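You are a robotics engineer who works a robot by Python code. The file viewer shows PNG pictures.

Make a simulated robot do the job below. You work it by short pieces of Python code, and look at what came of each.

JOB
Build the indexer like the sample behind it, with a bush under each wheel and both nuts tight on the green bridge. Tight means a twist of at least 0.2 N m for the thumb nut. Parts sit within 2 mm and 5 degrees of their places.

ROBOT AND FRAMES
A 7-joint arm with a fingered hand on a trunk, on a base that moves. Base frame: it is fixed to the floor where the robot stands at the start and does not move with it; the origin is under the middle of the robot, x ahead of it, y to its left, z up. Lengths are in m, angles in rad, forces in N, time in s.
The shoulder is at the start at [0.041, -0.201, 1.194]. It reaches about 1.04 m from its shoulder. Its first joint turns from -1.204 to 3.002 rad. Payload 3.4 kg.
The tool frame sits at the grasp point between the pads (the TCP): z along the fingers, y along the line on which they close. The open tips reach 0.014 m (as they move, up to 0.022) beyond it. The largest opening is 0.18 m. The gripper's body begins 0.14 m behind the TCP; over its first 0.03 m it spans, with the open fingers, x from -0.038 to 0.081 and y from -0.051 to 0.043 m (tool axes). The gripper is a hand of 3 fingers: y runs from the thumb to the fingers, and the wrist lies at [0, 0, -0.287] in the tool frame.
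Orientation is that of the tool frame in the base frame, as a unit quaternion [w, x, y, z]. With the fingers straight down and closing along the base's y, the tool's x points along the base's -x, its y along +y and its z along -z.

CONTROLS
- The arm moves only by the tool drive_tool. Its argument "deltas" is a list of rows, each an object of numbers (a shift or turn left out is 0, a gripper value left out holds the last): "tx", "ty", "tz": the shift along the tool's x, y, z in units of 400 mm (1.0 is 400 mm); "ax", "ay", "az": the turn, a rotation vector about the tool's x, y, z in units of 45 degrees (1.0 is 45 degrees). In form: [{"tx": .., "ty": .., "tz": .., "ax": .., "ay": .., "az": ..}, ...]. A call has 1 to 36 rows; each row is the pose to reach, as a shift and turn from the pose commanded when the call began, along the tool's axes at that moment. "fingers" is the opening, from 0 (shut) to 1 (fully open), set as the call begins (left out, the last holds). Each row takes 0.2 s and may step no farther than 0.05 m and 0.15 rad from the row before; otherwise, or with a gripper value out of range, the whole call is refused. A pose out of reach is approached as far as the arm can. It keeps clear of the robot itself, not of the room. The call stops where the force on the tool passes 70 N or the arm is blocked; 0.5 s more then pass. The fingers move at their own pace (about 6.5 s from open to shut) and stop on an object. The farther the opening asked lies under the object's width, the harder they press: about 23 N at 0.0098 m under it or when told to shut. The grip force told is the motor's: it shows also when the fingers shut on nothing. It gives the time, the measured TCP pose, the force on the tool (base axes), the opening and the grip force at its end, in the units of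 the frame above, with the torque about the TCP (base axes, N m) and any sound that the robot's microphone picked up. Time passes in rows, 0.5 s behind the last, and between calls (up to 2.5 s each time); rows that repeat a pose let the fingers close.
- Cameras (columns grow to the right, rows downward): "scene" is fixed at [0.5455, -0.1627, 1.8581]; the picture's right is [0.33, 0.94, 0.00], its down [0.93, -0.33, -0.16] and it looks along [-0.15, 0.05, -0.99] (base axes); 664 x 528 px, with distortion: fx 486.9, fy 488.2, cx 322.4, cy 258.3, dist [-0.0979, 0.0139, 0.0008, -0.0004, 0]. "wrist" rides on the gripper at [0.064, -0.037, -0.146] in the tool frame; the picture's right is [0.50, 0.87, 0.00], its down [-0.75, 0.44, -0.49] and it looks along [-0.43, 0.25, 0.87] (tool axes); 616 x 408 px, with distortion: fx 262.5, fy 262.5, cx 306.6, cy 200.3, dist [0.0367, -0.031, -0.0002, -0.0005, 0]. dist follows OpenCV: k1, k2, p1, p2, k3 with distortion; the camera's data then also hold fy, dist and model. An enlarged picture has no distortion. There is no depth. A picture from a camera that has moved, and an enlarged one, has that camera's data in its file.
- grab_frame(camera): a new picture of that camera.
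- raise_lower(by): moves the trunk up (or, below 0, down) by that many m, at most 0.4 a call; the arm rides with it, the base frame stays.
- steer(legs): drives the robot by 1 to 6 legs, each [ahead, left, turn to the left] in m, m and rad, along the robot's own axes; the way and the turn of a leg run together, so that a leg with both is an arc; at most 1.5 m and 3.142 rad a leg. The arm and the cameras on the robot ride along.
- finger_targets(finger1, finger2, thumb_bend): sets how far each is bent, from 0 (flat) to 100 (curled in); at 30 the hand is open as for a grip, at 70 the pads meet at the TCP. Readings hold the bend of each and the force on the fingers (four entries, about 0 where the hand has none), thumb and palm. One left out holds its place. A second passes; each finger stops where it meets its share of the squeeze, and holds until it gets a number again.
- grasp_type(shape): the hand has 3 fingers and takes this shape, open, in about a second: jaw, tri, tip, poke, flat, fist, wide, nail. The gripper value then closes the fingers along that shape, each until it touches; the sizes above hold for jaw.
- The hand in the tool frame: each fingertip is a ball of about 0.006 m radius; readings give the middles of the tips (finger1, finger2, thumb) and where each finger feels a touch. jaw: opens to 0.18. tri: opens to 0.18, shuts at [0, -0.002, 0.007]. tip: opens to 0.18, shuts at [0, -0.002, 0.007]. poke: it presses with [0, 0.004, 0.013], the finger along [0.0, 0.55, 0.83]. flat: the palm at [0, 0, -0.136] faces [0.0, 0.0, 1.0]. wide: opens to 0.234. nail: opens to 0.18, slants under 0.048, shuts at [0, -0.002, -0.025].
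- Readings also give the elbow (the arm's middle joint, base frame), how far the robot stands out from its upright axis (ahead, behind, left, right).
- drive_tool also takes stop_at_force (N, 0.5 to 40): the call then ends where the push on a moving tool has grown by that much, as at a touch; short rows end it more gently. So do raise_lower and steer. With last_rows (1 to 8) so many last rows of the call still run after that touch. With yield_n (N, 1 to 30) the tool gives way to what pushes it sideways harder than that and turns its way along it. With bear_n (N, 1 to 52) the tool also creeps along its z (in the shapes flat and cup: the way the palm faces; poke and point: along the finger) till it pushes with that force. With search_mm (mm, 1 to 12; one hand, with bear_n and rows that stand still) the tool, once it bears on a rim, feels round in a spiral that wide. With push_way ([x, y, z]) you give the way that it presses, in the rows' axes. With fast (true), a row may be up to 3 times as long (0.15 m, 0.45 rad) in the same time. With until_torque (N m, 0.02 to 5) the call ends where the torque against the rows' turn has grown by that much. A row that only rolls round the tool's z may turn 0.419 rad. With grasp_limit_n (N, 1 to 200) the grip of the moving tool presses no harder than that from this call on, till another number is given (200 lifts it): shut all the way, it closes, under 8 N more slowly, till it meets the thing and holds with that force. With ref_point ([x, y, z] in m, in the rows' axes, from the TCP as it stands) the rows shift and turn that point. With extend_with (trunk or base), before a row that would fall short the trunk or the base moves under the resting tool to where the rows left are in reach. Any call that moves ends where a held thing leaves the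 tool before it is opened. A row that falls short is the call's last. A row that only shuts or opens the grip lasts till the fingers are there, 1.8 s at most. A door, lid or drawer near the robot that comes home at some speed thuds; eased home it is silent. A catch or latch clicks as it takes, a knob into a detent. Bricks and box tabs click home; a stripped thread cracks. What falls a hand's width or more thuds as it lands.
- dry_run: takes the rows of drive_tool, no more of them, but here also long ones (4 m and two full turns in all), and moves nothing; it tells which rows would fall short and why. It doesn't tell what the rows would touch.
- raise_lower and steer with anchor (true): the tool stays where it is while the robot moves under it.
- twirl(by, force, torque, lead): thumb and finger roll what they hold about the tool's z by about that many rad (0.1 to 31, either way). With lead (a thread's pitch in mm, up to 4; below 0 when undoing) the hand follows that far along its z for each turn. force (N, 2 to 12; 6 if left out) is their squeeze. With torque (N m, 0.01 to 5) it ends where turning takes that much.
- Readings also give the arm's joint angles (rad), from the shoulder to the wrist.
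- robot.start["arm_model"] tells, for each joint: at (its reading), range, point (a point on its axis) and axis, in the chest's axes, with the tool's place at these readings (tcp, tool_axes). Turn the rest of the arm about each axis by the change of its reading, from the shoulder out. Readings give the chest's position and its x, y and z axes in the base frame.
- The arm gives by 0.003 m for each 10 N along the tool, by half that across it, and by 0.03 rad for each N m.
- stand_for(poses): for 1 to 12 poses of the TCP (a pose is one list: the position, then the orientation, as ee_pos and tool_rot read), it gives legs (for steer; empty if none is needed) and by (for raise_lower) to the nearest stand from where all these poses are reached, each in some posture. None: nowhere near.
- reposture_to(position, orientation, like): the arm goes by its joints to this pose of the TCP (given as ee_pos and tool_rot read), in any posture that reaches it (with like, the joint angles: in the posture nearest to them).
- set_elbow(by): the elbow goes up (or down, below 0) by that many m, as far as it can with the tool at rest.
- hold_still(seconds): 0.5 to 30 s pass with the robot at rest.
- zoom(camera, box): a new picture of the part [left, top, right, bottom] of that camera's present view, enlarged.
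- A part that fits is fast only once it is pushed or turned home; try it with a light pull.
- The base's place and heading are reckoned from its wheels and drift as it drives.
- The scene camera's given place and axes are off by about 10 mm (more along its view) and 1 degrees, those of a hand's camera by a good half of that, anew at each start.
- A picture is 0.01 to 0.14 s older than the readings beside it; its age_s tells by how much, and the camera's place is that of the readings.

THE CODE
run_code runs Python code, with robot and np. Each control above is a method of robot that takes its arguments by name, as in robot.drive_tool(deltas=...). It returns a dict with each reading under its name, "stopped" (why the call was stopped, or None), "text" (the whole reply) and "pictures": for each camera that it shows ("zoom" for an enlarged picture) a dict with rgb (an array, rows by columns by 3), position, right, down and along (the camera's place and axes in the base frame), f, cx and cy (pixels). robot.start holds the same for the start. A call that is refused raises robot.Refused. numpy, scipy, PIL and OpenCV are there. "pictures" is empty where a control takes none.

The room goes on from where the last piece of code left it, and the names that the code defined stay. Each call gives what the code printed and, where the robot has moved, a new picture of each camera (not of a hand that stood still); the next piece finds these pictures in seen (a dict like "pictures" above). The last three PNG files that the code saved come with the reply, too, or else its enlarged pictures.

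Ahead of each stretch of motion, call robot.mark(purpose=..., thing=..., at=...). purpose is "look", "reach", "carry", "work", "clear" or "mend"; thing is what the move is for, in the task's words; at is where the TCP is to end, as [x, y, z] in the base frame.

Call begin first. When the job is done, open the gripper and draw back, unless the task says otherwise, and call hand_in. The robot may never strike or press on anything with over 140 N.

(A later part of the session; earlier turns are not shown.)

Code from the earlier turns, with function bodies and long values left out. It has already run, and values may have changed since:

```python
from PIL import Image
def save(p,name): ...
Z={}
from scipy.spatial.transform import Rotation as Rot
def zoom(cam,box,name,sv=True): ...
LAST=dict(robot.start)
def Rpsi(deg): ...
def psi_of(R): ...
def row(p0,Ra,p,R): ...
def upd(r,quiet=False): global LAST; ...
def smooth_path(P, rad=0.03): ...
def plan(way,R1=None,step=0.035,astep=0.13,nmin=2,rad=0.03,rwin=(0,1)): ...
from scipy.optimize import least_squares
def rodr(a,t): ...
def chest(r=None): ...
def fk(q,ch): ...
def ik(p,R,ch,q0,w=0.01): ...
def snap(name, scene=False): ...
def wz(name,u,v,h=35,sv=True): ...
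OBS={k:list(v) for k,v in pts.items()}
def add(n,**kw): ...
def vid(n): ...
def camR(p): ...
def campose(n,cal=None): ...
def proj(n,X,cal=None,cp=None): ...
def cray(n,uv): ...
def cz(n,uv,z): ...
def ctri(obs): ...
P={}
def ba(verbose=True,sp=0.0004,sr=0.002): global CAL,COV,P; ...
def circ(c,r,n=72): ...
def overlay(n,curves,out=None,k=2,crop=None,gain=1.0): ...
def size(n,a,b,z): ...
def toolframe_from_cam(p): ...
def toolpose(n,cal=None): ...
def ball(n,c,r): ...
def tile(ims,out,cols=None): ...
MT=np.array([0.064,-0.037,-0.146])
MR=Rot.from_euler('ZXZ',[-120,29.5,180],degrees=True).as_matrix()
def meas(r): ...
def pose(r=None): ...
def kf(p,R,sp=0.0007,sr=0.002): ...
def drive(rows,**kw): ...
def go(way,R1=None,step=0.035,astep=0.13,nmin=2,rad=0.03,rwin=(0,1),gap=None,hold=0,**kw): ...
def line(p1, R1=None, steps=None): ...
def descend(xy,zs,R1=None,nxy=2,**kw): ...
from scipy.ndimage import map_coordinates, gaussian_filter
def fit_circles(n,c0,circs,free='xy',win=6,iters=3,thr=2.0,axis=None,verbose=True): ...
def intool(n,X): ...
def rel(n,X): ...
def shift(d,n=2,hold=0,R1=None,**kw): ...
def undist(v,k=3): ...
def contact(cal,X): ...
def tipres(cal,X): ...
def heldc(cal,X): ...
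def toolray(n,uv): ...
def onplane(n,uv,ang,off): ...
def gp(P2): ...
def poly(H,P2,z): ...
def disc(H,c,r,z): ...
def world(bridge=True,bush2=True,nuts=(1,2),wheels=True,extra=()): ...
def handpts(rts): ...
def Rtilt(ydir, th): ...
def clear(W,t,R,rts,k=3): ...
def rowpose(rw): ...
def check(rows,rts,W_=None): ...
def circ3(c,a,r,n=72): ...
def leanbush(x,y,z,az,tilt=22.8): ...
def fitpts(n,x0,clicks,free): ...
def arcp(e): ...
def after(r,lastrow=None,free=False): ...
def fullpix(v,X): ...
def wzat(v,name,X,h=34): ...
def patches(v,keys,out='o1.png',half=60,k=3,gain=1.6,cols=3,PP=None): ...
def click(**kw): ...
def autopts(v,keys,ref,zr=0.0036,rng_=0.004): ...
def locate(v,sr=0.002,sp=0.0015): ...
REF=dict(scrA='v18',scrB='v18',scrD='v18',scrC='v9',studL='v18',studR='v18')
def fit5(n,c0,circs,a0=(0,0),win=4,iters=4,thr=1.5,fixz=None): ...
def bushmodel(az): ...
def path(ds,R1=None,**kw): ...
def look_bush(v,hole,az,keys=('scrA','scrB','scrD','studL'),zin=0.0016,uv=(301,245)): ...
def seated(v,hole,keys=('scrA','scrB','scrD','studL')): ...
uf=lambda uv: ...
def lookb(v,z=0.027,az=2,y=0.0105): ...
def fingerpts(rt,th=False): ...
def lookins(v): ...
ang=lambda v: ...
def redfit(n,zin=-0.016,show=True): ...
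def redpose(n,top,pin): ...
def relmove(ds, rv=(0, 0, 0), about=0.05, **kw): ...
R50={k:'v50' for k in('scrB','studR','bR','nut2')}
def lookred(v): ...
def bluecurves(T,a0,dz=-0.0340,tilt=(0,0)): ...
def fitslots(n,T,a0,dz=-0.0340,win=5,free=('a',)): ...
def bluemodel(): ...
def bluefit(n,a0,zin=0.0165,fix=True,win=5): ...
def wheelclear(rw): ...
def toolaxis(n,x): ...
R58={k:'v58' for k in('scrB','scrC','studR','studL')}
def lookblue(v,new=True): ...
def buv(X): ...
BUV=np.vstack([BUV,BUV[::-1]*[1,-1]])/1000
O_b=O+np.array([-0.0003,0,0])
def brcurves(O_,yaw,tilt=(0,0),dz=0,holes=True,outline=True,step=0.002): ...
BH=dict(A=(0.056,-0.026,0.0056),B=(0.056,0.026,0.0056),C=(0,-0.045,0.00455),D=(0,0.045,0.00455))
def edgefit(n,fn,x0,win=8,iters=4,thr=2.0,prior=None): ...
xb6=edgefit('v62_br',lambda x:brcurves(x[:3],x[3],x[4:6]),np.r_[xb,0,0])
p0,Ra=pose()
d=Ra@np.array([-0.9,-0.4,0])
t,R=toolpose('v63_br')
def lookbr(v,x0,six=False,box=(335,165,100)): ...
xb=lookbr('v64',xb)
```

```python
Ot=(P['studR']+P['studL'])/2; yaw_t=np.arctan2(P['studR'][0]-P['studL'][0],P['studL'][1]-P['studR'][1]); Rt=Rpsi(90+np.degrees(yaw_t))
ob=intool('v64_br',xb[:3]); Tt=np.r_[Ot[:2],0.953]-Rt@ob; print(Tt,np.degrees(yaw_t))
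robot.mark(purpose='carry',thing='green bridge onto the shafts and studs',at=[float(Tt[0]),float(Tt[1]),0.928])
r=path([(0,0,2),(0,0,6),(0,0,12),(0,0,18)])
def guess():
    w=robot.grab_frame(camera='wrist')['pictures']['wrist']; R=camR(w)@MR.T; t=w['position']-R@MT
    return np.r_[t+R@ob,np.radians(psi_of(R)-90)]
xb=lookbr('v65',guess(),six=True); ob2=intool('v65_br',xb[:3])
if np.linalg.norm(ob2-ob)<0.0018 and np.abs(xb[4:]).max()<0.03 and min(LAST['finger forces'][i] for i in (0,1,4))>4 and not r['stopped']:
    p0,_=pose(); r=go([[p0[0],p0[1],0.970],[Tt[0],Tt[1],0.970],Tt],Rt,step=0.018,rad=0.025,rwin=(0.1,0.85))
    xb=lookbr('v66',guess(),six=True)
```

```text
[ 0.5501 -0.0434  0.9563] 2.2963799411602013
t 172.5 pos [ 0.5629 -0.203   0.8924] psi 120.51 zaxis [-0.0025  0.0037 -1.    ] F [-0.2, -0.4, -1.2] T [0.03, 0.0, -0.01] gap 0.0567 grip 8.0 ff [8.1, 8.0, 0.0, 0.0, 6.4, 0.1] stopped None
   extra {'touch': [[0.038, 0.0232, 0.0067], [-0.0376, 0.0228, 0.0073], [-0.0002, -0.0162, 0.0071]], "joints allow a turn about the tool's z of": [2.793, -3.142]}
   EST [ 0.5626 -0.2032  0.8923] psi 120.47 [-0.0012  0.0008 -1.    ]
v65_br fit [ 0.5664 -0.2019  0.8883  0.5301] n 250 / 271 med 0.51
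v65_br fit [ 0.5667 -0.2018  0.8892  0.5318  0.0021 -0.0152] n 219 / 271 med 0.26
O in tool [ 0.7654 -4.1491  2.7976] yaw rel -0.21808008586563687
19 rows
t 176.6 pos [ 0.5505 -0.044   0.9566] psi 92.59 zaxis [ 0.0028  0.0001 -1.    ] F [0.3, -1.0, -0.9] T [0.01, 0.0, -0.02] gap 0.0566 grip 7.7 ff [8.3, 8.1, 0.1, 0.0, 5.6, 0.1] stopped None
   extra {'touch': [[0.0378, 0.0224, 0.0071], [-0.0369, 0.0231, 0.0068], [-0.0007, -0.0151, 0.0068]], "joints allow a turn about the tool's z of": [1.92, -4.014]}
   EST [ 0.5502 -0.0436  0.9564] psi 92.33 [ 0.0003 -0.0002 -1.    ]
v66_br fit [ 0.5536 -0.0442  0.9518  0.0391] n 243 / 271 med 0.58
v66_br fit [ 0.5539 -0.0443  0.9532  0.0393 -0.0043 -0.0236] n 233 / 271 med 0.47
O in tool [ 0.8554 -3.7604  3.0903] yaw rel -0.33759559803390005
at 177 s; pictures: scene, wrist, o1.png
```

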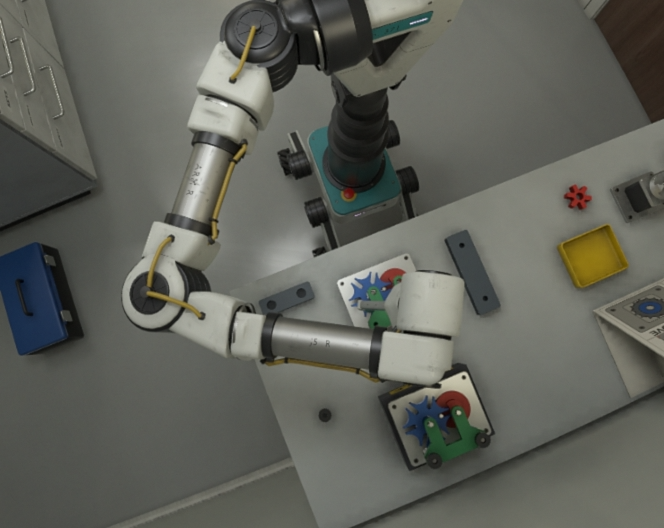

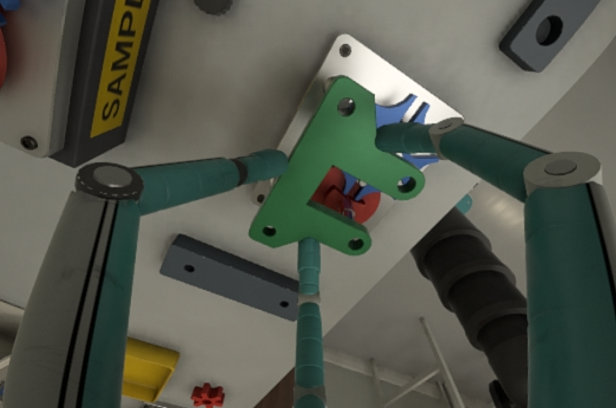

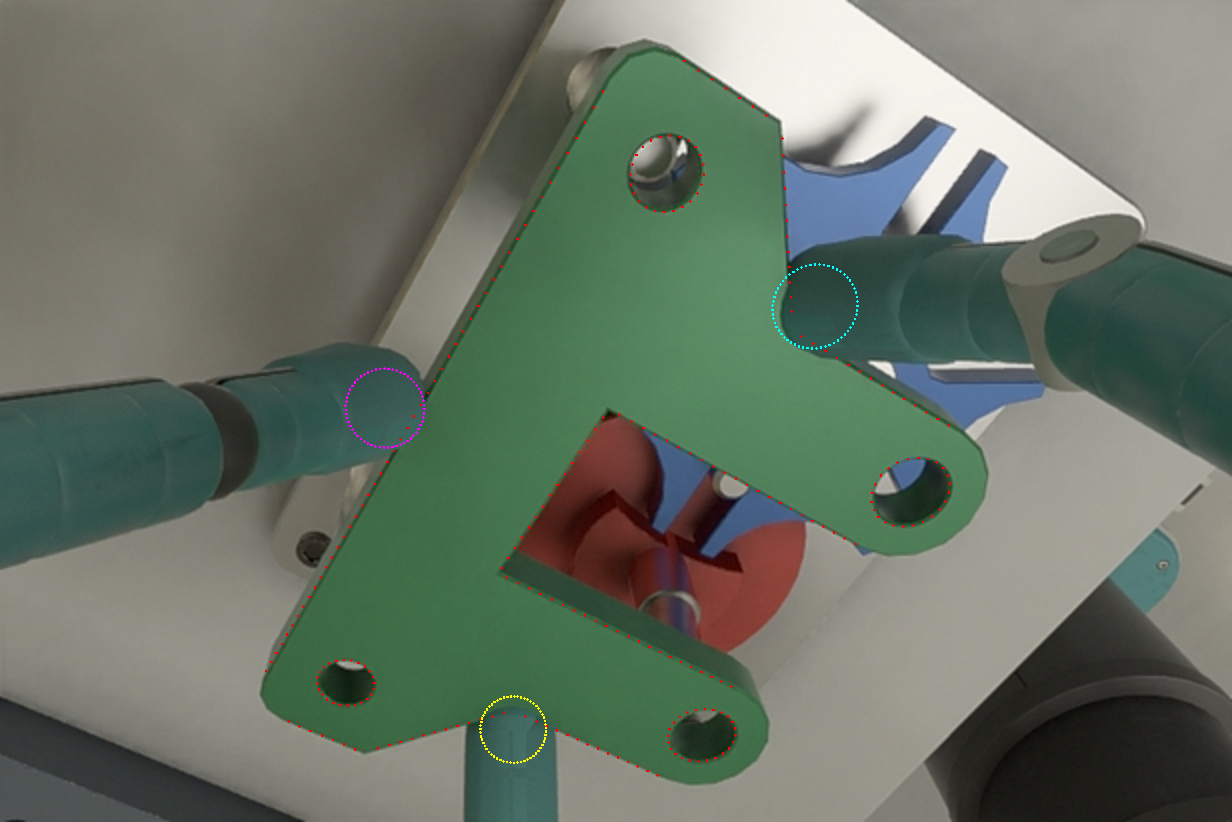

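```python
undist('v66'); print(REF,R50,R58, [o[0] for o in OBS['scrD']],[o[0] for o in OBS['scrA']])
for k in ('scrC','scrD','scrA','studR'): wzat('v66',k,P[k])
ims=[]
for k in ('scrC','scrD','scrA'):
    n='v66_'+k; u=proj(n,P[k])[0].astype(int); ims.append(overlay(n,[circ(P[k],0.0035,36),[P[k]]],k=3,crop=(u[0]-70,u[1]-70,u[0]+70,u[1]+70),gain=1.4))
n='v66_studR'; Cc=brcurves(xb[:3],xb[3],xb[4:6],outline=False)[0][48:72].mean(0); u=proj(n,Cc)[0].astype(int)
ims.append(overlay(n,[circ(P['studR'],0.004,36),circ(P['studR'],0.0028,36),circ(Cc,.00455,36),circ(Cc-[0,0,.01],.00455,36)],k=3,crop=(u[0]-70,u[1]-70,u[0]+70,u[1]+70),gain=1.4))
o=Image.new('RGB',(840,840))
for i,im in enumerate(ims): o.paste(im,(420*(i%2),420*(i//2)))
o.save('o2.png')
for nn in ('v63_br','v64_br'):
    t,R=toolpose(nn); x=edgefit(nn,lambda x:brcurves(x[:3],x[3]),np.r_[t+R@ob,np.radians(psi_of(R)-90)],win=10); x=edgefit(nn,lambda x:brcurves(x[:3],x[3],x[4:6]),np.r_[x,0,0],win=5); print(R.T@np.r_[x[4:6],0])
```

```text
{'scrA': 'v18', 'scrB': 'v18', 'scrD': 'v18', 'scrC': 'v9', 'studL': 'v18', 'studR': 'v18'} {'scrB': 'v50', 'studR': 'v50', 'bR': 'v50', 'nut2': 'v50'} {'scrB': 'v58', 'scrC': 'v58', 'studR': 'v58', 'studL': 'v58'} ['s_plate', 'v8_postL', 'v18_scrD', 'v19_scrD', 'v20_scrD', 'v21_scrD', 'v46_scrD', 'S54_a'] ['s_plate', 'w_plate', 'v2_plate', 'v1_plate', 'v3_plate', 'v8_scrA', 'v4_plate', 'v5_plate', 'v9_plate', 'v18_scrA', 'v14_b2', 'v19_scrA', 'v20_scrA', 'v21_scrA', 'v45_scrA', 'v46_scrA', 'v54_scrA', 'S54_a']
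v63_br fit [ 0.5679 -0.2008  0.8699  0.528 ] n 256 / 271 med 0.5
v63_br fit [ 0.568  -0.2007  0.8701  0.5289 -0.0023 -0.0013] n 223 / 271 med 0.27
[-0.      0.0027  0.    ]
v64_br fit [ 0.5662 -0.2013  0.8702  0.5328] n 238 / 271 med 0.51
v64_br fit [ 0.5663 -0.2013  0.8705  0.534  -0.0013 -0.0062] n 220 / 271 med 0.27
[ 0.0047  0.0043 -0.    ]
at 177 s; pictures: o2.png
```

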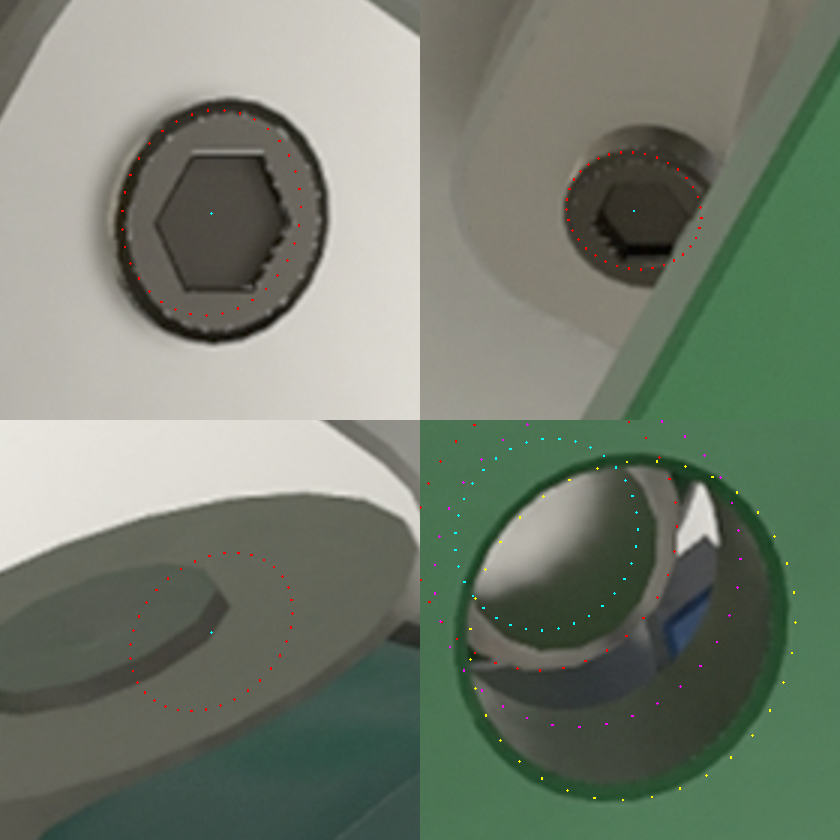

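```python
for k,c in (('scrC',(223,222)),('scrD',(222,223))):
    n='v66_'+k; u=proj(n,P[k])[0].astype(int); add(n,**{k:tuple(u-70+(np.array(c)+.5)/3-.5)})
n='v66_studR'; u=proj(n,Cc)[0].astype(int); f=lambda c:u-70+(np.array(c)-420+.5)/3-.5
def cfit(n,uvs,z):
    X=np.array([cz(n,q,z) for q in uvs])[:,:2]; s=least_squares(lambda x:np.hypot(*(X-x[:2]).T)-x[2],np.r_[X.mean(0),0.004],x_scale=1e-3); return np.r_[s.x[:2],z],s.x[2]
st,rr=cfit(n,[f(c) for c in [(480,606),(500,632),(555,650),(600,638),(640,595),(656,540),(648,495),(630,470)]],0.9383); print(st,rr)
add(n,studR=tuple(proj(n,st)[0])); locate('v66')
x=edgefit('v66_br',lambda x:brcurves(x[:3],x[3],x[4:6]),xb,win=6); xb=x
hc=brcurves(x[:3],x[3],x[4:6],outline=False)[0].reshape(4,24,3).mean(1)
for k,h,tk in zip('ABCD',hc,('bR','bL','studR','studL')): print(k,h.round(4),((h-P[tk])*1000).round(2))
st,rr=cfit(n,[f(c) for c in [(480,606),(500,632),(555,650),(600,638),(640,595),(656,540),(648,495),(630,470)]],0.9383)
ht,r2=cfit(n,[f(c) for c in [(465,640),(500,740),(610,785),(730,728),(772,620),(740,510),(635,464),(530,503)]],hc[2][2]); hb,r3=cfit(n,[f(c) for c in [(470,672),(510,700),(570,709),(640,688),(690,640),(720,565),(718,520)]],hc[2][2]-0.0097)
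print('stud',st,rr,'hole top',ht,r2,'bottom',hb,r3)
for k in ('bt','rt'):
    c=fit_circles('v61_'+k,np.r_[P['bR' if k=='bt' else 'bL'][:2],0.931],[(0,0.0035,0,360)],win=8)
```

```text
[ 0.5557 -0.089   0.9383] 0.002978223412399293
v66 corr [-0.     -0.0006 -0.0006  0.0005 -0.     -0.0006] res [-0.1  0.   0.1  0.  -0.1 -0.1]
v66_br fit [ 0.5543 -0.0443  0.9525  0.0383 -0.0038 -0.0246] n 238 / 271 med 0.42
A [ 0.4994 -0.0724  0.9513] [ 0.    0.2  68.59]
B [ 0.4974 -0.0205  0.951 ] [ 0.1  -0.41 69.16]
C [ 0.5561 -0.0893  0.9527] [-0.16 -0.24 14.46]
D [0.5526 0.0007 0.9523] [ 0.01 -0.41 14.2 ]
stud [ 0.5562 -0.089   0.9383] 0.002966304525053663 hole top [ 0.5565 -0.0892  0.9527] 0.004319736786100432 bottom [ 0.5567 -0.0893  0.943 ] 0.00436159628394024
v61_bt fit [ 0.4999 -0.0726  0.931 ] n 90 / 90 med 0.09
v61_rt fit [ 0.4975 -0.0198  0.931 ] n 60 / 90 med 0.22
at 177 s; pictures: none, as the robot has not moved
```

```python
r=relmove([(-0.1,0.25,-z) for z in (1.5,3.5,6,9,12,15,18,21,24,26,27.5,28.5,29.5,30.5)],rv=(0.002,0.02,0.001),about=0.008,stop_at_force=3)
xb=lookbr('v67',guess(),six=True); undist('v67'); R66=dict(scrC='v66',scrD='v66'); autopts('v67',list(R66),R66,zr=0.0028); locate('v67')
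xb=edgefit('v67_br',lambda x:brcurves(x[:3],x[3],x[4:6]),xb,win=6)
```

```text
t 180.0 pos [ 0.5514 -0.0435  0.9288] psi 92.59 zaxis [-0.0185  0.0038 -0.9998] F [0.1, -1.3, -0.8] T [-0.02, 0.0, -0.02] gap 0.0548 grip 8.3 ff [8.8, 8.6, 0.0, 0.0, 5.0, 0.0] stopped stopped in row 14: the force on the tool changed by as much as was asked; the commanded pose now lies on the row's line, as far along as the tool got
   extra {'touch': [[0.0381, 0.0236, 0.0078], [-0.0371, 0.0224, 0.0061], [-0.0004, -0.0149, 0.0063]], "joints allow a turn about the tool's z of": [1.92, -4.014], 'stopped in row 14': "the force on the tool changed by as much as was asked; the commanded pose now lies on the row's line, as far along as the tool got"}
   EST [ 0.5522 -0.0434  0.9293] psi 92.42 [-0.0193  0.0023 -0.9998]
v67_br fit [ 0.5566 -0.0444  0.9269  0.0346] n 221 / 271 med 0.46
v67_br fit [ 0.5565 -0.0444  0.9267  0.0332  0.0068 -0.0009] n 212 / 271 med 0.28
O in tool [ 1.1915 -3.6047  3.0274] yaw rel -0.5672669645769446
scrC score 0.95 [ 2.   -0.08]
scrD score 0.56 [4.   0.56]
v67 corr [-0.      0.0001 -0.0002 -0.0019  0.0001  0.0002] res [0. 0.]
v67_br fit [ 0.5546 -0.0443  0.9268  0.033   0.0075  0.0017] n 211 / 271 med 0.3
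at 180 s; pictures: scene, wrist, o1.png
```

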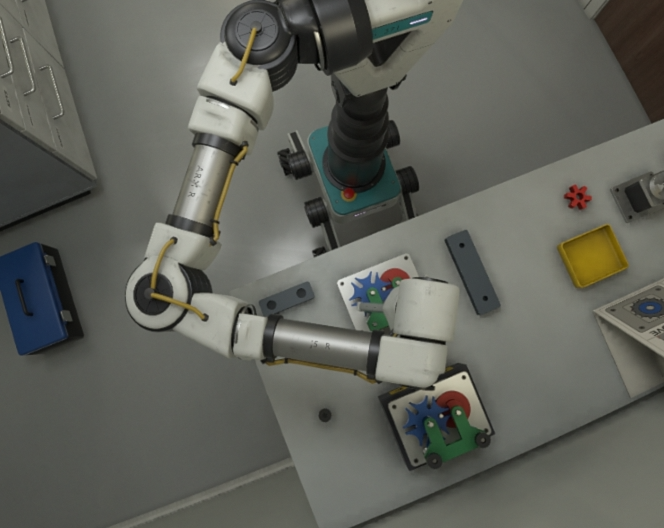

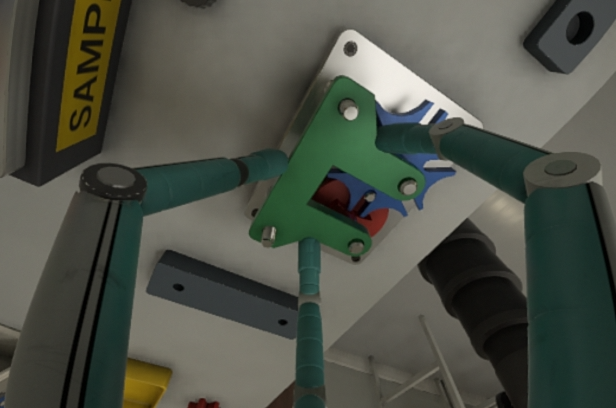

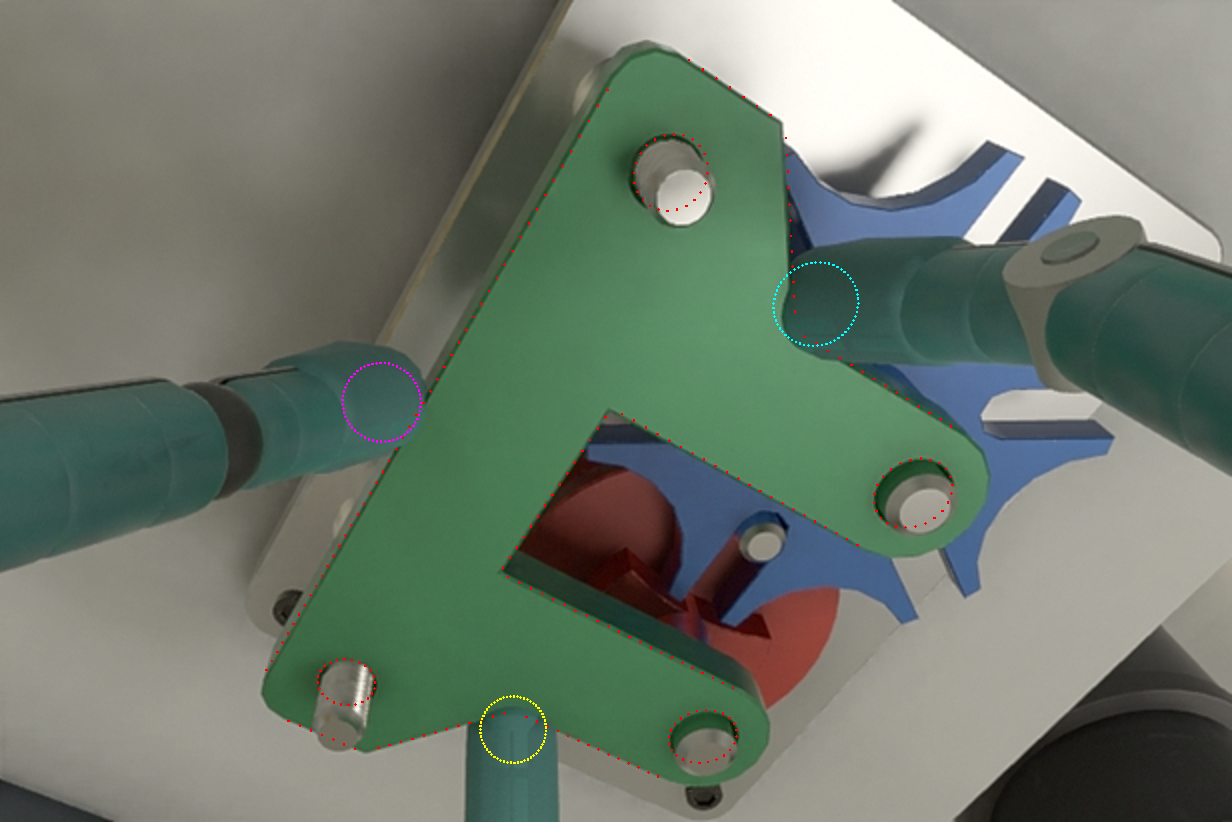

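```python
for k in ('studR','studL'):
    n=wzat('v67',k,P[k]); c=fit_circles(n,P[k],[(0,0.00297,0,360)],win=7); add(n,**{k:tuple(proj(n,c)[0])})
autopts('v67',['scrB'],R58,zr=0.0025); locate('v67'); xb=edgefit('v67_br',lambda x:brcurves(x[:3],x[3],x[4:6]),xb,win=6)
print([k for k in Z if 'nut' in k.lower() or '_n' in k], OBS['nut1'],OBS['nut2'],OBS['smpNutL'])
overlay('v62_n2',[circ(P['nut2'],.013),circ(P['nut2']-[0,0,.010],.013),circ(np.r_[P['nut2'][:2],.86],.008)],'o1.png',gain=2.2)
overlay('v67_studL',[circ(P['studL'],.003)],'o2.png',gain=1.3)
```

```text
v67_studR fit [ 0.5561 -0.0889  0.9383] n 74 / 90 med 0.74
v67_studL fit [0.5524 0.0024 0.9381] n 83 / 90 med 0.56
scrB score 0.90 [-0.88  0.96]
v67 corr [-0.0007  0.0001 -0.0005 -0.0022  0.0001 -0.0013] res [-0.2  0.5 -0.1 -0.4 -0.1  0.4  0.3 -0.4]
v67_br fit [ 0.5544 -0.0443  0.9254  0.0325  0.0063 -0.0009] n 211 / 271 med 0.28
['s_nuts', 'v1_nuts', 'v2_nuts', 'v3_nuts', 'v11_nut', 'v14_n1', 'v14_n2', 'v50_nut2', 'v51_nut2', 'v52_nut2', 'v62_n2'] [('s_nuts', (107, 420)), ('w_bush', (190.5, 342)), ('v2_nuts', (112.3, 89.7)), ('v3_nuts', (59.5, 92)), ('v14_n1', (303, 214.5))] [('s_nuts', (537, 136)), ('w_bush', (362.5, 380)), ('v2_nuts', (495.3, 352)), ('v3_nuts', (540.5, 359.5)), ('v14_n2', (209, 234)), ('v50_nut2', (np.float64(352.6991233578567), np.float64(205.6911614633874))), ('v51_nut2', (np.float64(346.2252585664071), np.float64(209.88174722516646))), ('v52_nut2', (np.float64(232.74423830190744), np.float64(206.55565932300192)))] [('s_sample', (497, 358)), ('w_sample', (320.5, 378))]
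at 180 s; pictures: o1.png, o2.png
```

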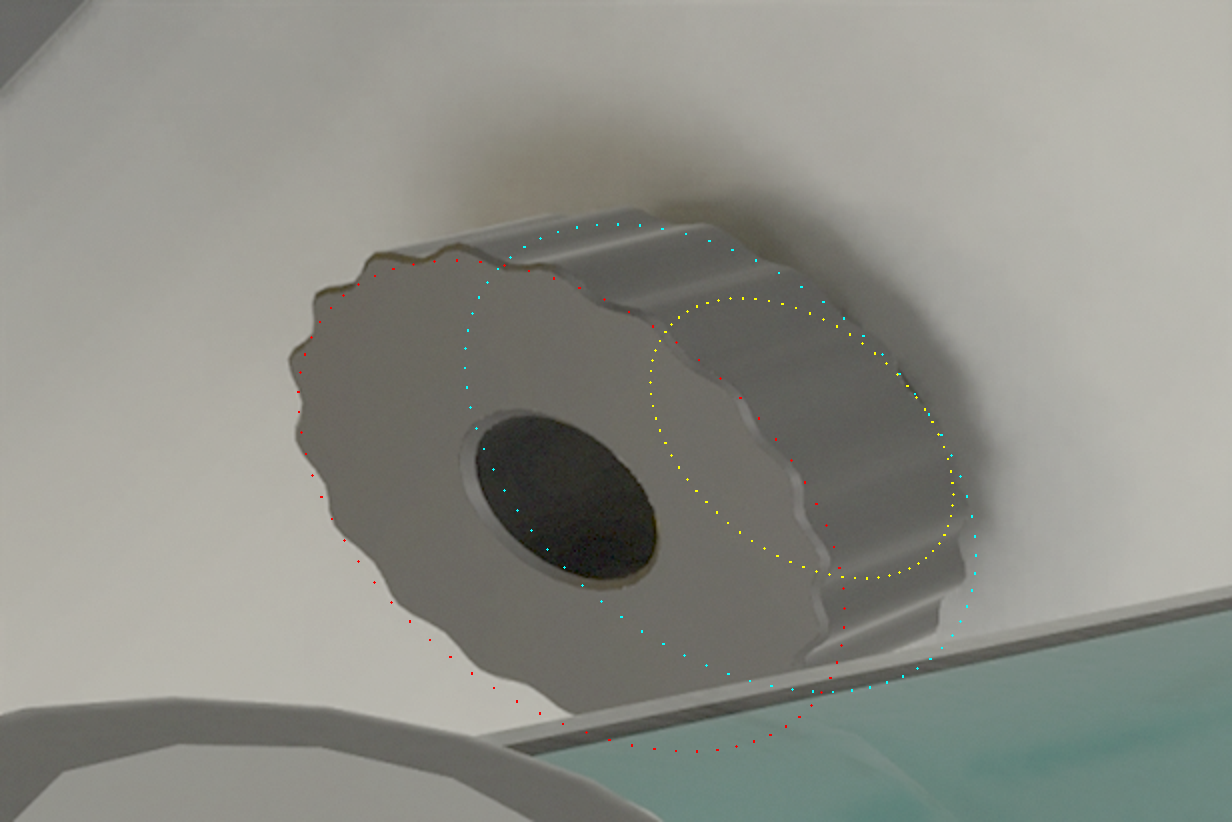

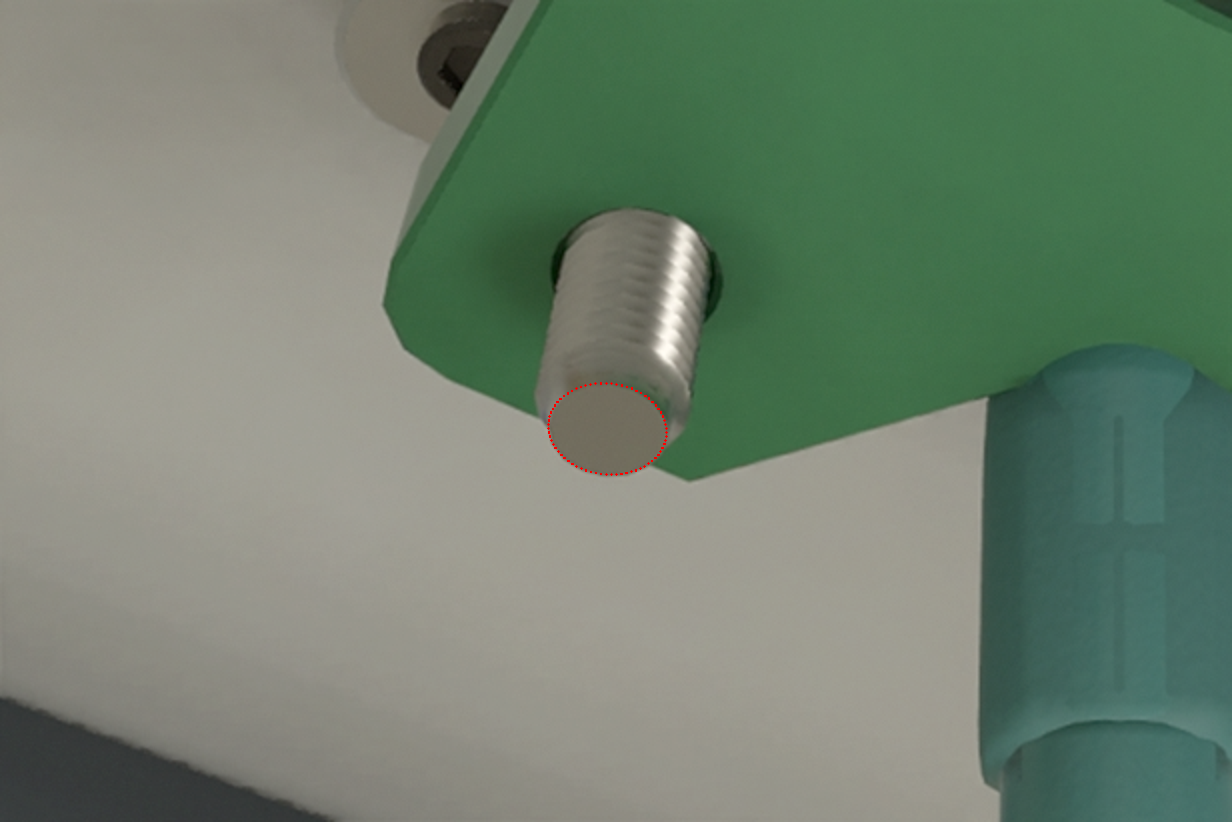

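```python
p0,Ra=pose()
robot.mark(purpose='clear',thing='green bridge',at=[0.554,-0.046,0.962])
rows=[row(p0,Ra,p0,Ra)]*3+plan([p0+[0,0,0.024],[0.554,-0.046,0.962]],Rpsi(93),step=0.016,rad=0.008,rwin=(0.4,1))
r=drive(rows,fingers=0.094/0.18)
snap('v68'); undist('v68'); wz('v68_all',330,130,95,True)
for k in ('scrC','scrD','scrB','scrA','studR','studL'): wzat('v68',k,P[k])
wz('v68_ped',130,80,80,False)
N1=P['nut1']
if not r['stopped'] and abs(r['wrist_force'][2])<2:
    robot.mark(purpose='reach',thing='first thumb nut',at=[float(N1[0]),float(N1[1]),0.878])
    r=go([[0.60,-0.11,0.968],[N1[0],N1[1],0.945],[N1[0],N1[1],0.8785]],Rpsi(120),step=0.035,rad=0.035,rwin=(0,0.8))
    snap('v69',True); undist('v69'); wz('v69_n',308,172,45,False); zoom('scene',[330,245,445,345],'S69_as'); zoom('scene',[365,350,455,430],'S69_ped',False)
    c=fit_circles('v69_n',N1,[(0,0.0047,0,360)],win=8); print('nut in tool',intool('v69_n',c)*1000)
    overlay('v69_n',[circ(c,.0047),circ(c,.013)],'o1.png',gain=1.8)
```

```text
t 183.5 pos [ 0.5523 -0.0443  0.9613] psi 93.08 zaxis [ 0. -0. -1.] F [0.1, 1.0, 0.0] T [0.0, 0.01, -0.02] gap 0.094 grip 0.1 ff [0.1, 0.0, 0.1, 0.1, 0.0, 0.0] stopped None
   extra {"joints allow a turn about the tool's z of": [1.92, -4.014]}
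   EST [ 0.5532 -0.0452  0.9612] psi 93.00 [ 0.0001  0.0001 -1.    ]
12 rows
t 186.5 pos [ 0.6899 -0.2377  0.8784] psi 119.74 zaxis [ 0.0047  0.0042 -1.    ] F [0.5, 1.1, -1.1] T [0.0, 0.0, -0.03] gap 0.094 grip 0.1 ff [0.0, 0.1, 0.0, 0.0, 0.1, 0.1] stopped None
   extra {"joints allow a turn about the tool's z of": [3.142, -2.793]}
   EST [ 0.6904 -0.2375  0.8784] psi 119.97 [ 0.0007  0.0005 -1.    ]
v69_n fit [ 0.6914 -0.2371  0.8758] n 90 / 90 med 0.4
nut in tool [-0.7433 -1.6903  2.4288]
at 187 s; pictures: scene, wrist, v68_all.png, S69_as.png, o1.png
```

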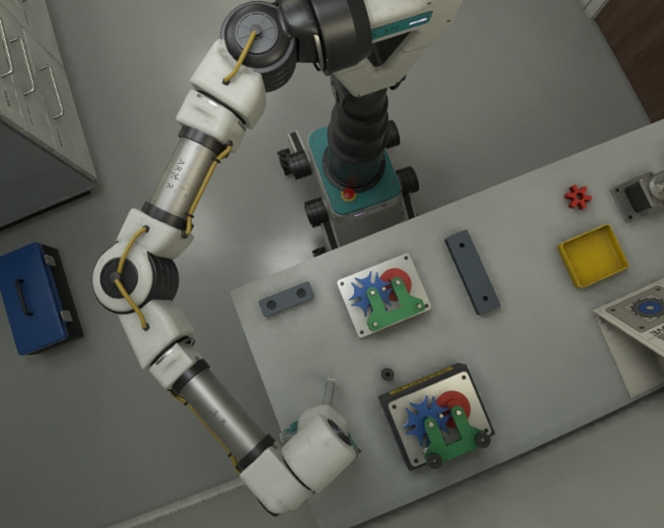

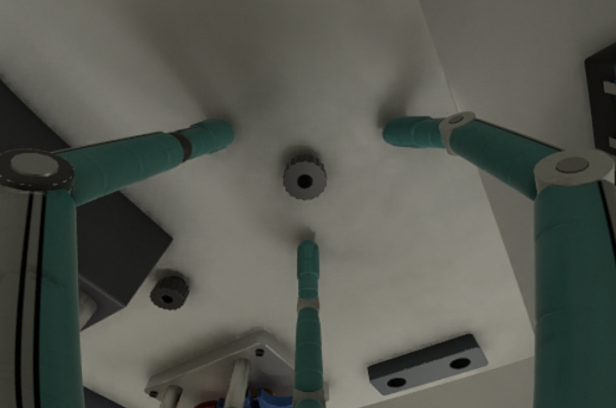

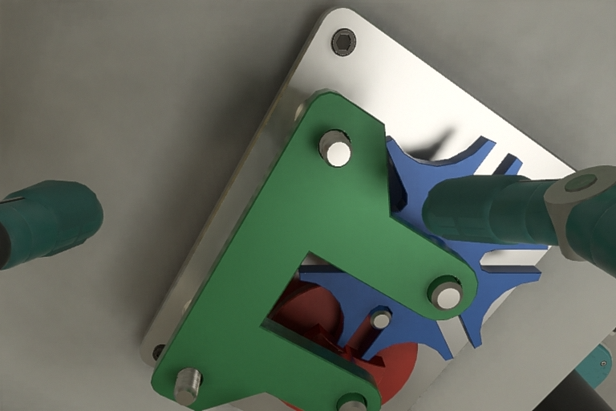

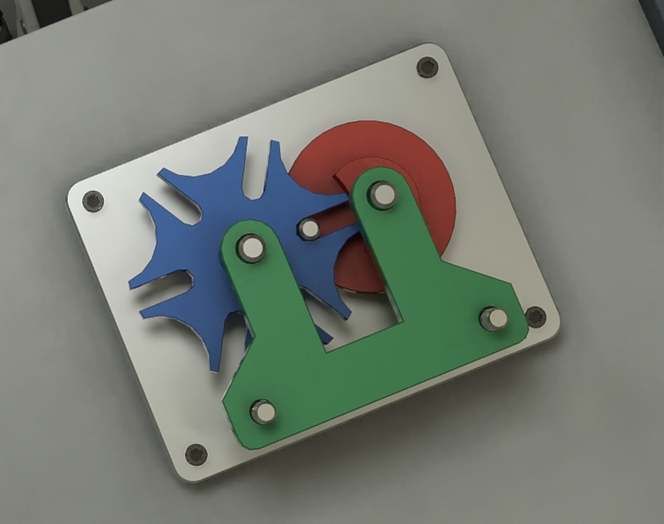

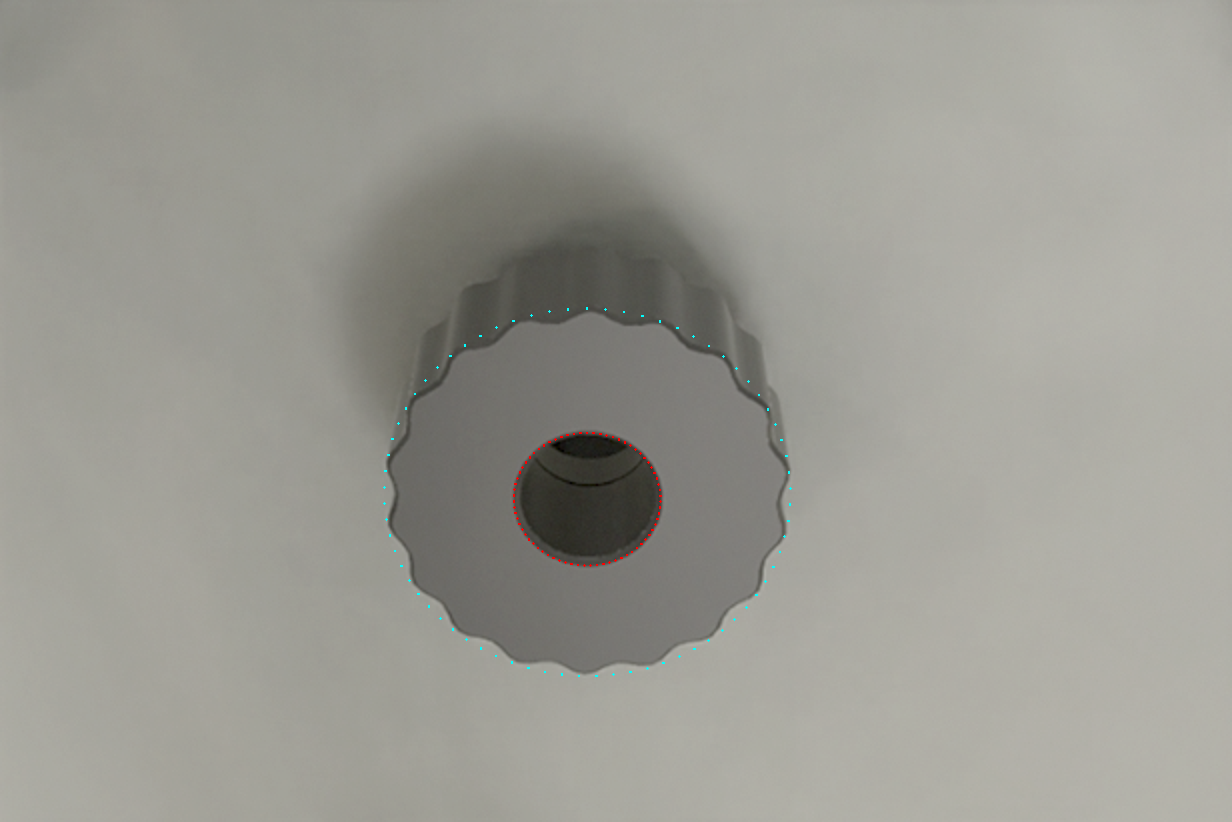

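```python
p0,Ra=pose(); d=Ra@np.array([-0.6,-1.9,0.5])
r=path([d*0.5]+[d]*11,gap=0,grasp_limit_n=7.9)
def nutcurves(x,ph=None):
    Rb=Rot.from_rotvec([x[3],x[4],0]).as_matrix() if len(x)>3 else np.eye(3); t=np.linspace(0,2*np.pi,60,endpoint=False)
    pts=np.c_[0.0047*np.cos(t),0.0047*np.sin(t),0*t]; tan=np.c_[-np.sin(t),np.cos(t),0*t]
    return x[:3]+pts@Rb.T,tan@Rb.T
snap('v70'); wz('v70_n',308,172,45,False); t,R=toolpose('v70_n')
c=fit_circles('v70_n',t+R@[0,0,0.002],[(0,0.0047,0,360)],win=8); print('nut in tool',intool('v70_n',c)*1000,LAST['fingertips'])
overlay('v70_n',[circ(c,.0047),circ(c,.013)],'o1.png',gain=1.8)
```

```text
t 189.5 pos [ 0.691  -0.2357  0.8791] psi 119.74 zaxis [ 0.0047  0.0042 -1.    ] F [0.3, 0.5, -0.7] T [0.03, -0.02, 0.02] gap 0.0179 grip 7.6 ff [5.4, 6.0, 0.1, 0.0, 6.6, 0.0] stopped None
   extra {'mean force': [0.17, 0.08, 0.11], 'touch': [[0.0131, 0.0097, 0.0063], [-0.0126, 0.0085, 0.0064], [-0.0007, -0.0053, 0.0071]], "joints allow a turn about the tool's z of": [3.142, -2.793]}
   EST [ 0.6914 -0.236   0.8784] psi 119.95 [ 0.0013  0.0009 -1.    ]
v70_n fit [ 0.692  -0.2363  0.8771] n 19 / 90 med 0.67
nut in tool [ 0.4664 -0.888   2.0051] [[0.0182, 0.01, 0.0071], [-0.0158, 0.0103, 0.0069], [0.0001, -0.0089, 0.0072]]
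at 190 s; pictures: scene, wrist, o1.png
```

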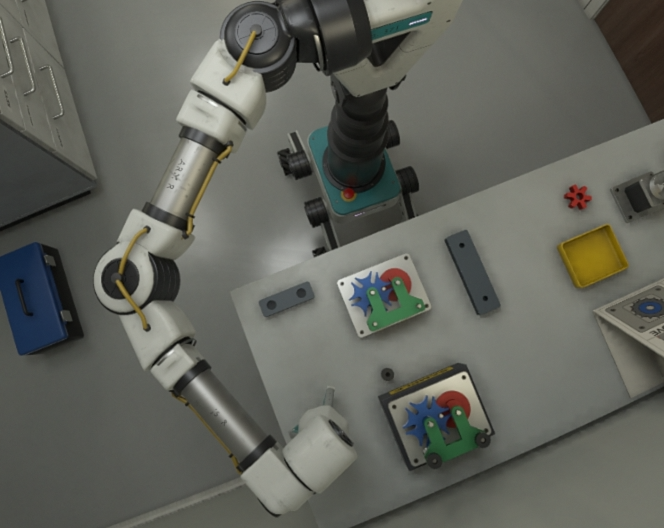

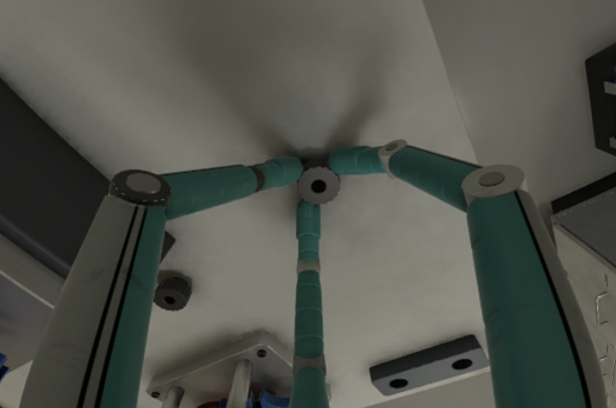

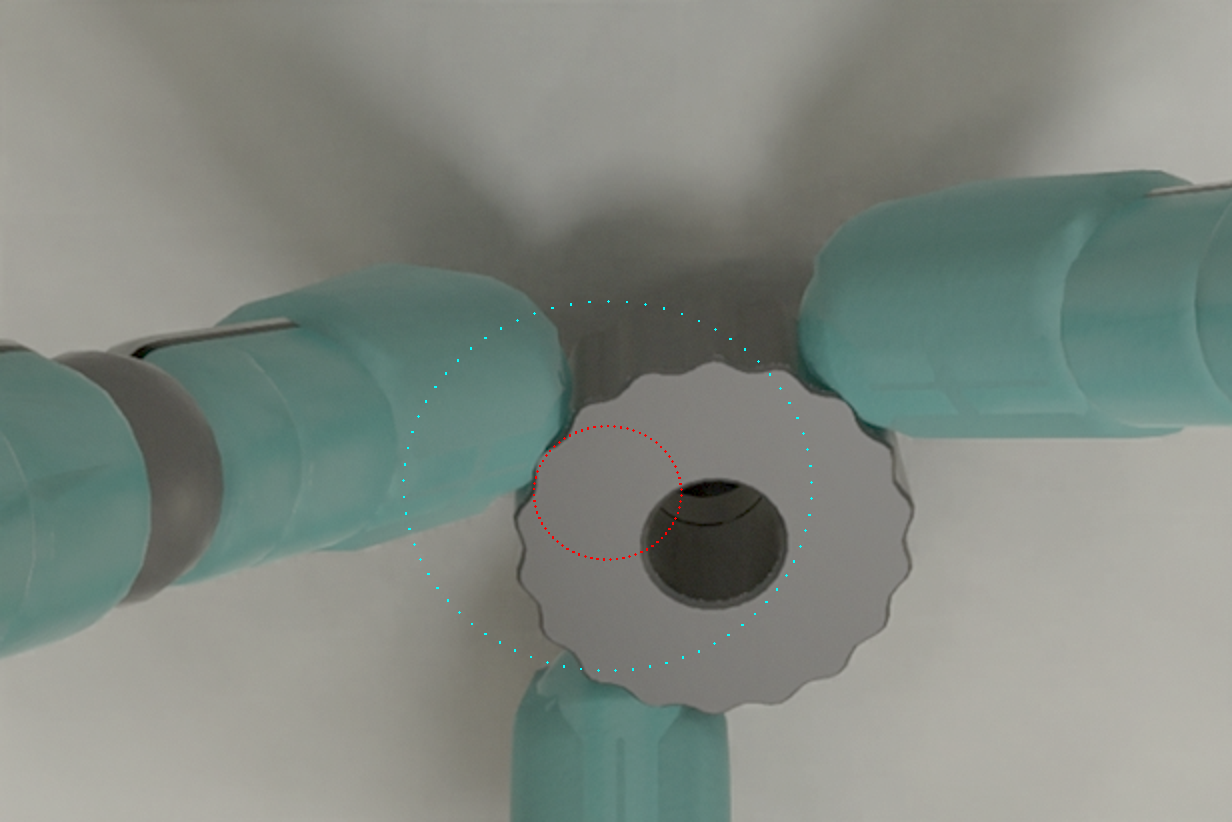

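```python
c=fit_circles('v70_n',cz('v70_n',(357,271.5),(t+R@[0,0,0.002])[2]),[(0,0.0047,0,360)],win=6); e=intool('v70_n',c)*1000; print(e)
p0,Ra=pose(); d=Ra@np.array([e[0],e[1]+0.3,0])
robot.mark(purpose='mend',thing='first thumb nut, centre the grip',at=[float(a) for a in p0+d/1000])
r=path([d*0,d*0.2,d*0.6,d],gap=0.030)
def looknut(v,zt=0.002,new=True):
    n=v+'_n'
    if new: snap(v); undist(v); wz(n,308,172,45,False)
    t,R=toolpose(n); c=t+R@[0,0,zt]; g=np.asarray(Z[n]['rgb']).astype(np.float32).mean(2); g=np.log(g+3)
    u0=proj(n,c)[0]; e1=proj(n,circ(c,0.0038,24))-u0; e2=proj(n,circ(c,0.006,24))-u0; best=None
    U,Vv=np.meshgrid(np.arange(-90,91,1.5),np.arange(-80,81,1.5)); Q=np.c_[U.ravel(),Vv.ravel()]+u0
    sm=lambda e:map_coordinates(g,[Q[:,1,None]+e[:,1],Q[:,0,None]+e[:,0]],order=1,mode='nearest')
    a,b=sm(e1),sm(e2); sc=np.percentile(b-a,25,axis=1)-b.std(1); q=Q[sc.argmax()]
    c=fit_circles(n,cz(n,q,c[2]),[(0,0.0047,0,360)],win=5,verbose=False); print('nut in tool',(intool(n,c)*1000).round(2),LAST['fingertips'])
    overlay(n,[circ(c,.0047),circ(c,.013)],'o1.png',gain=1.8); return c
c=looknut('v71')
```

```text
v70_n fit [ 0.6854 -0.2404  0.8771] n 90 / 90 med 0.28
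[0.7051 6.8614 1.9575]
t 191.6 pos [ 0.6853 -0.2397  0.8779] psi 119.74 zaxis [ 0.0065  0.0032 -1.    ] F [0.8, -0.3, -0.1] T [0.01, 0.01, -0.01] gap 0.0308 grip 0.0 ff [0.1, 0.0, 0.1, 0.0, 0.0, 0.0] stopped None
   extra {"joints allow a turn about the tool's z of": [3.142, -2.793]}
   EST [ 0.6855 -0.2401  0.8782] psi 119.93 [ 0.0018  0.0013 -1.    ]
nut in tool [0.37 9.63 1.94] [[0.0188, 0.0111, 0.007], [-0.0199, 0.011, 0.0072], [-0.0003, -0.021, 0.0066]]
at 192 s; pictures: scene, wrist, o1.png
```

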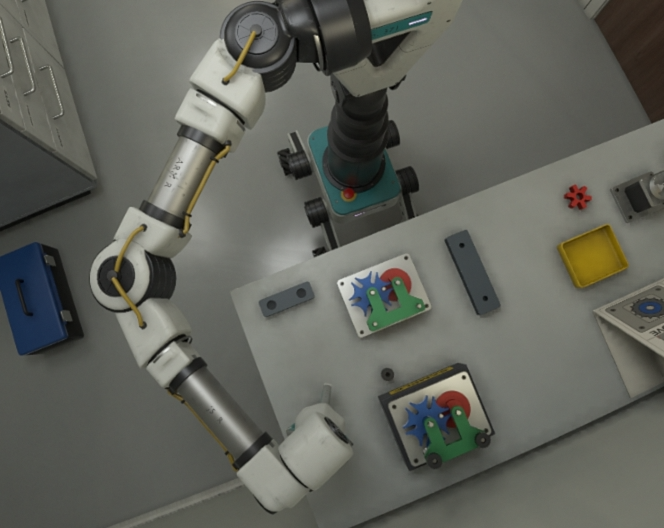

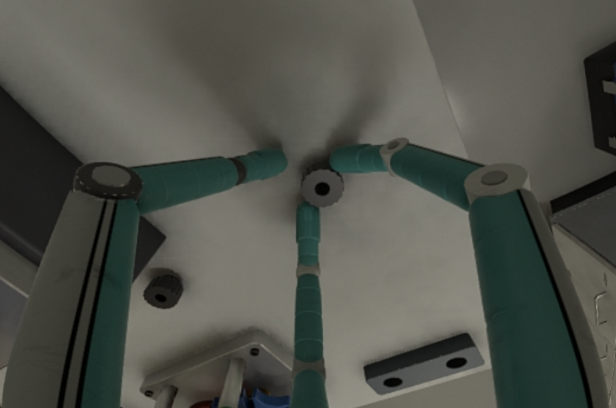

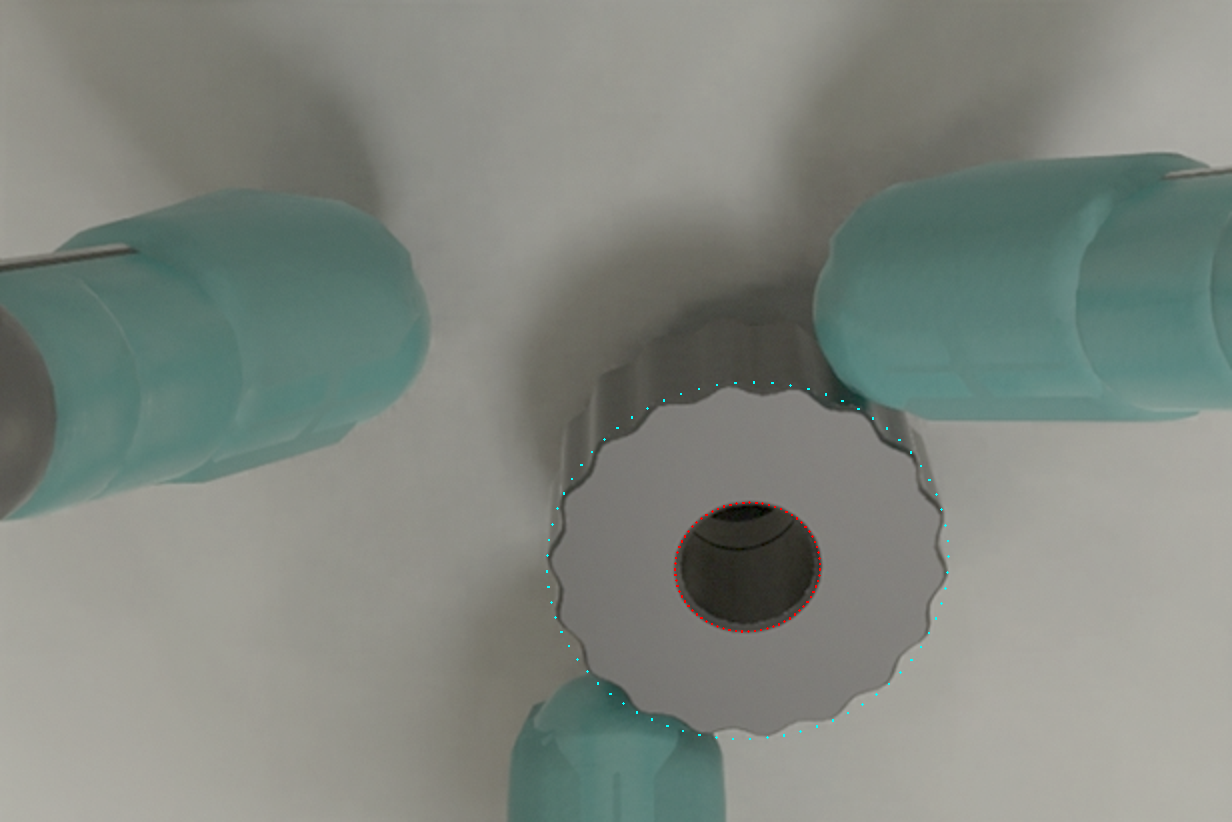

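```python
e=intool('v71_n',c)*1000; p0,Ra=pose(); d=Ra@np.array([e[0]+0.2,e[1]+0.2,0])
robot.mark(purpose='mend',thing='first thumb nut, centre the grip',at=[float(a) for a in p0+d/1000])
r=path([d*0.5,d])
c=looknut('v72'); e=intool('v72_n',c)*1000
if np.hypot(*e[:2])<1.3:
    r=path([(0,0,0)]*4,gap=0,grasp_limit_n=7.9); c=looknut('v73')
```

```text
t 192.4 pos [ 0.6777 -0.2457  0.8776] psi 119.84 zaxis [ 0.0065  0.0032 -1.    ] F [0.1, 0.0, -0.2] T [-0.01, -0.02, -0.03] gap 0.0308 grip 0.1 ff [0.0, 0.1, 0.0, 0.0, 0.0, 0.1] stopped None
   extra {"joints allow a turn about the tool's z of": [3.142, -2.793]}
   EST [ 0.6773 -0.2455  0.8783] psi 119.92 [ 0.0022  0.0015 -1.    ]
nut in tool [0.22 8.98 1.95] [[0.0188, 0.0111, 0.007], [-0.0199, 0.011, 0.0072], [-0.0003, -0.021, 0.0066]]
at 193 s; pictures: scene, wrist, o1.png
```

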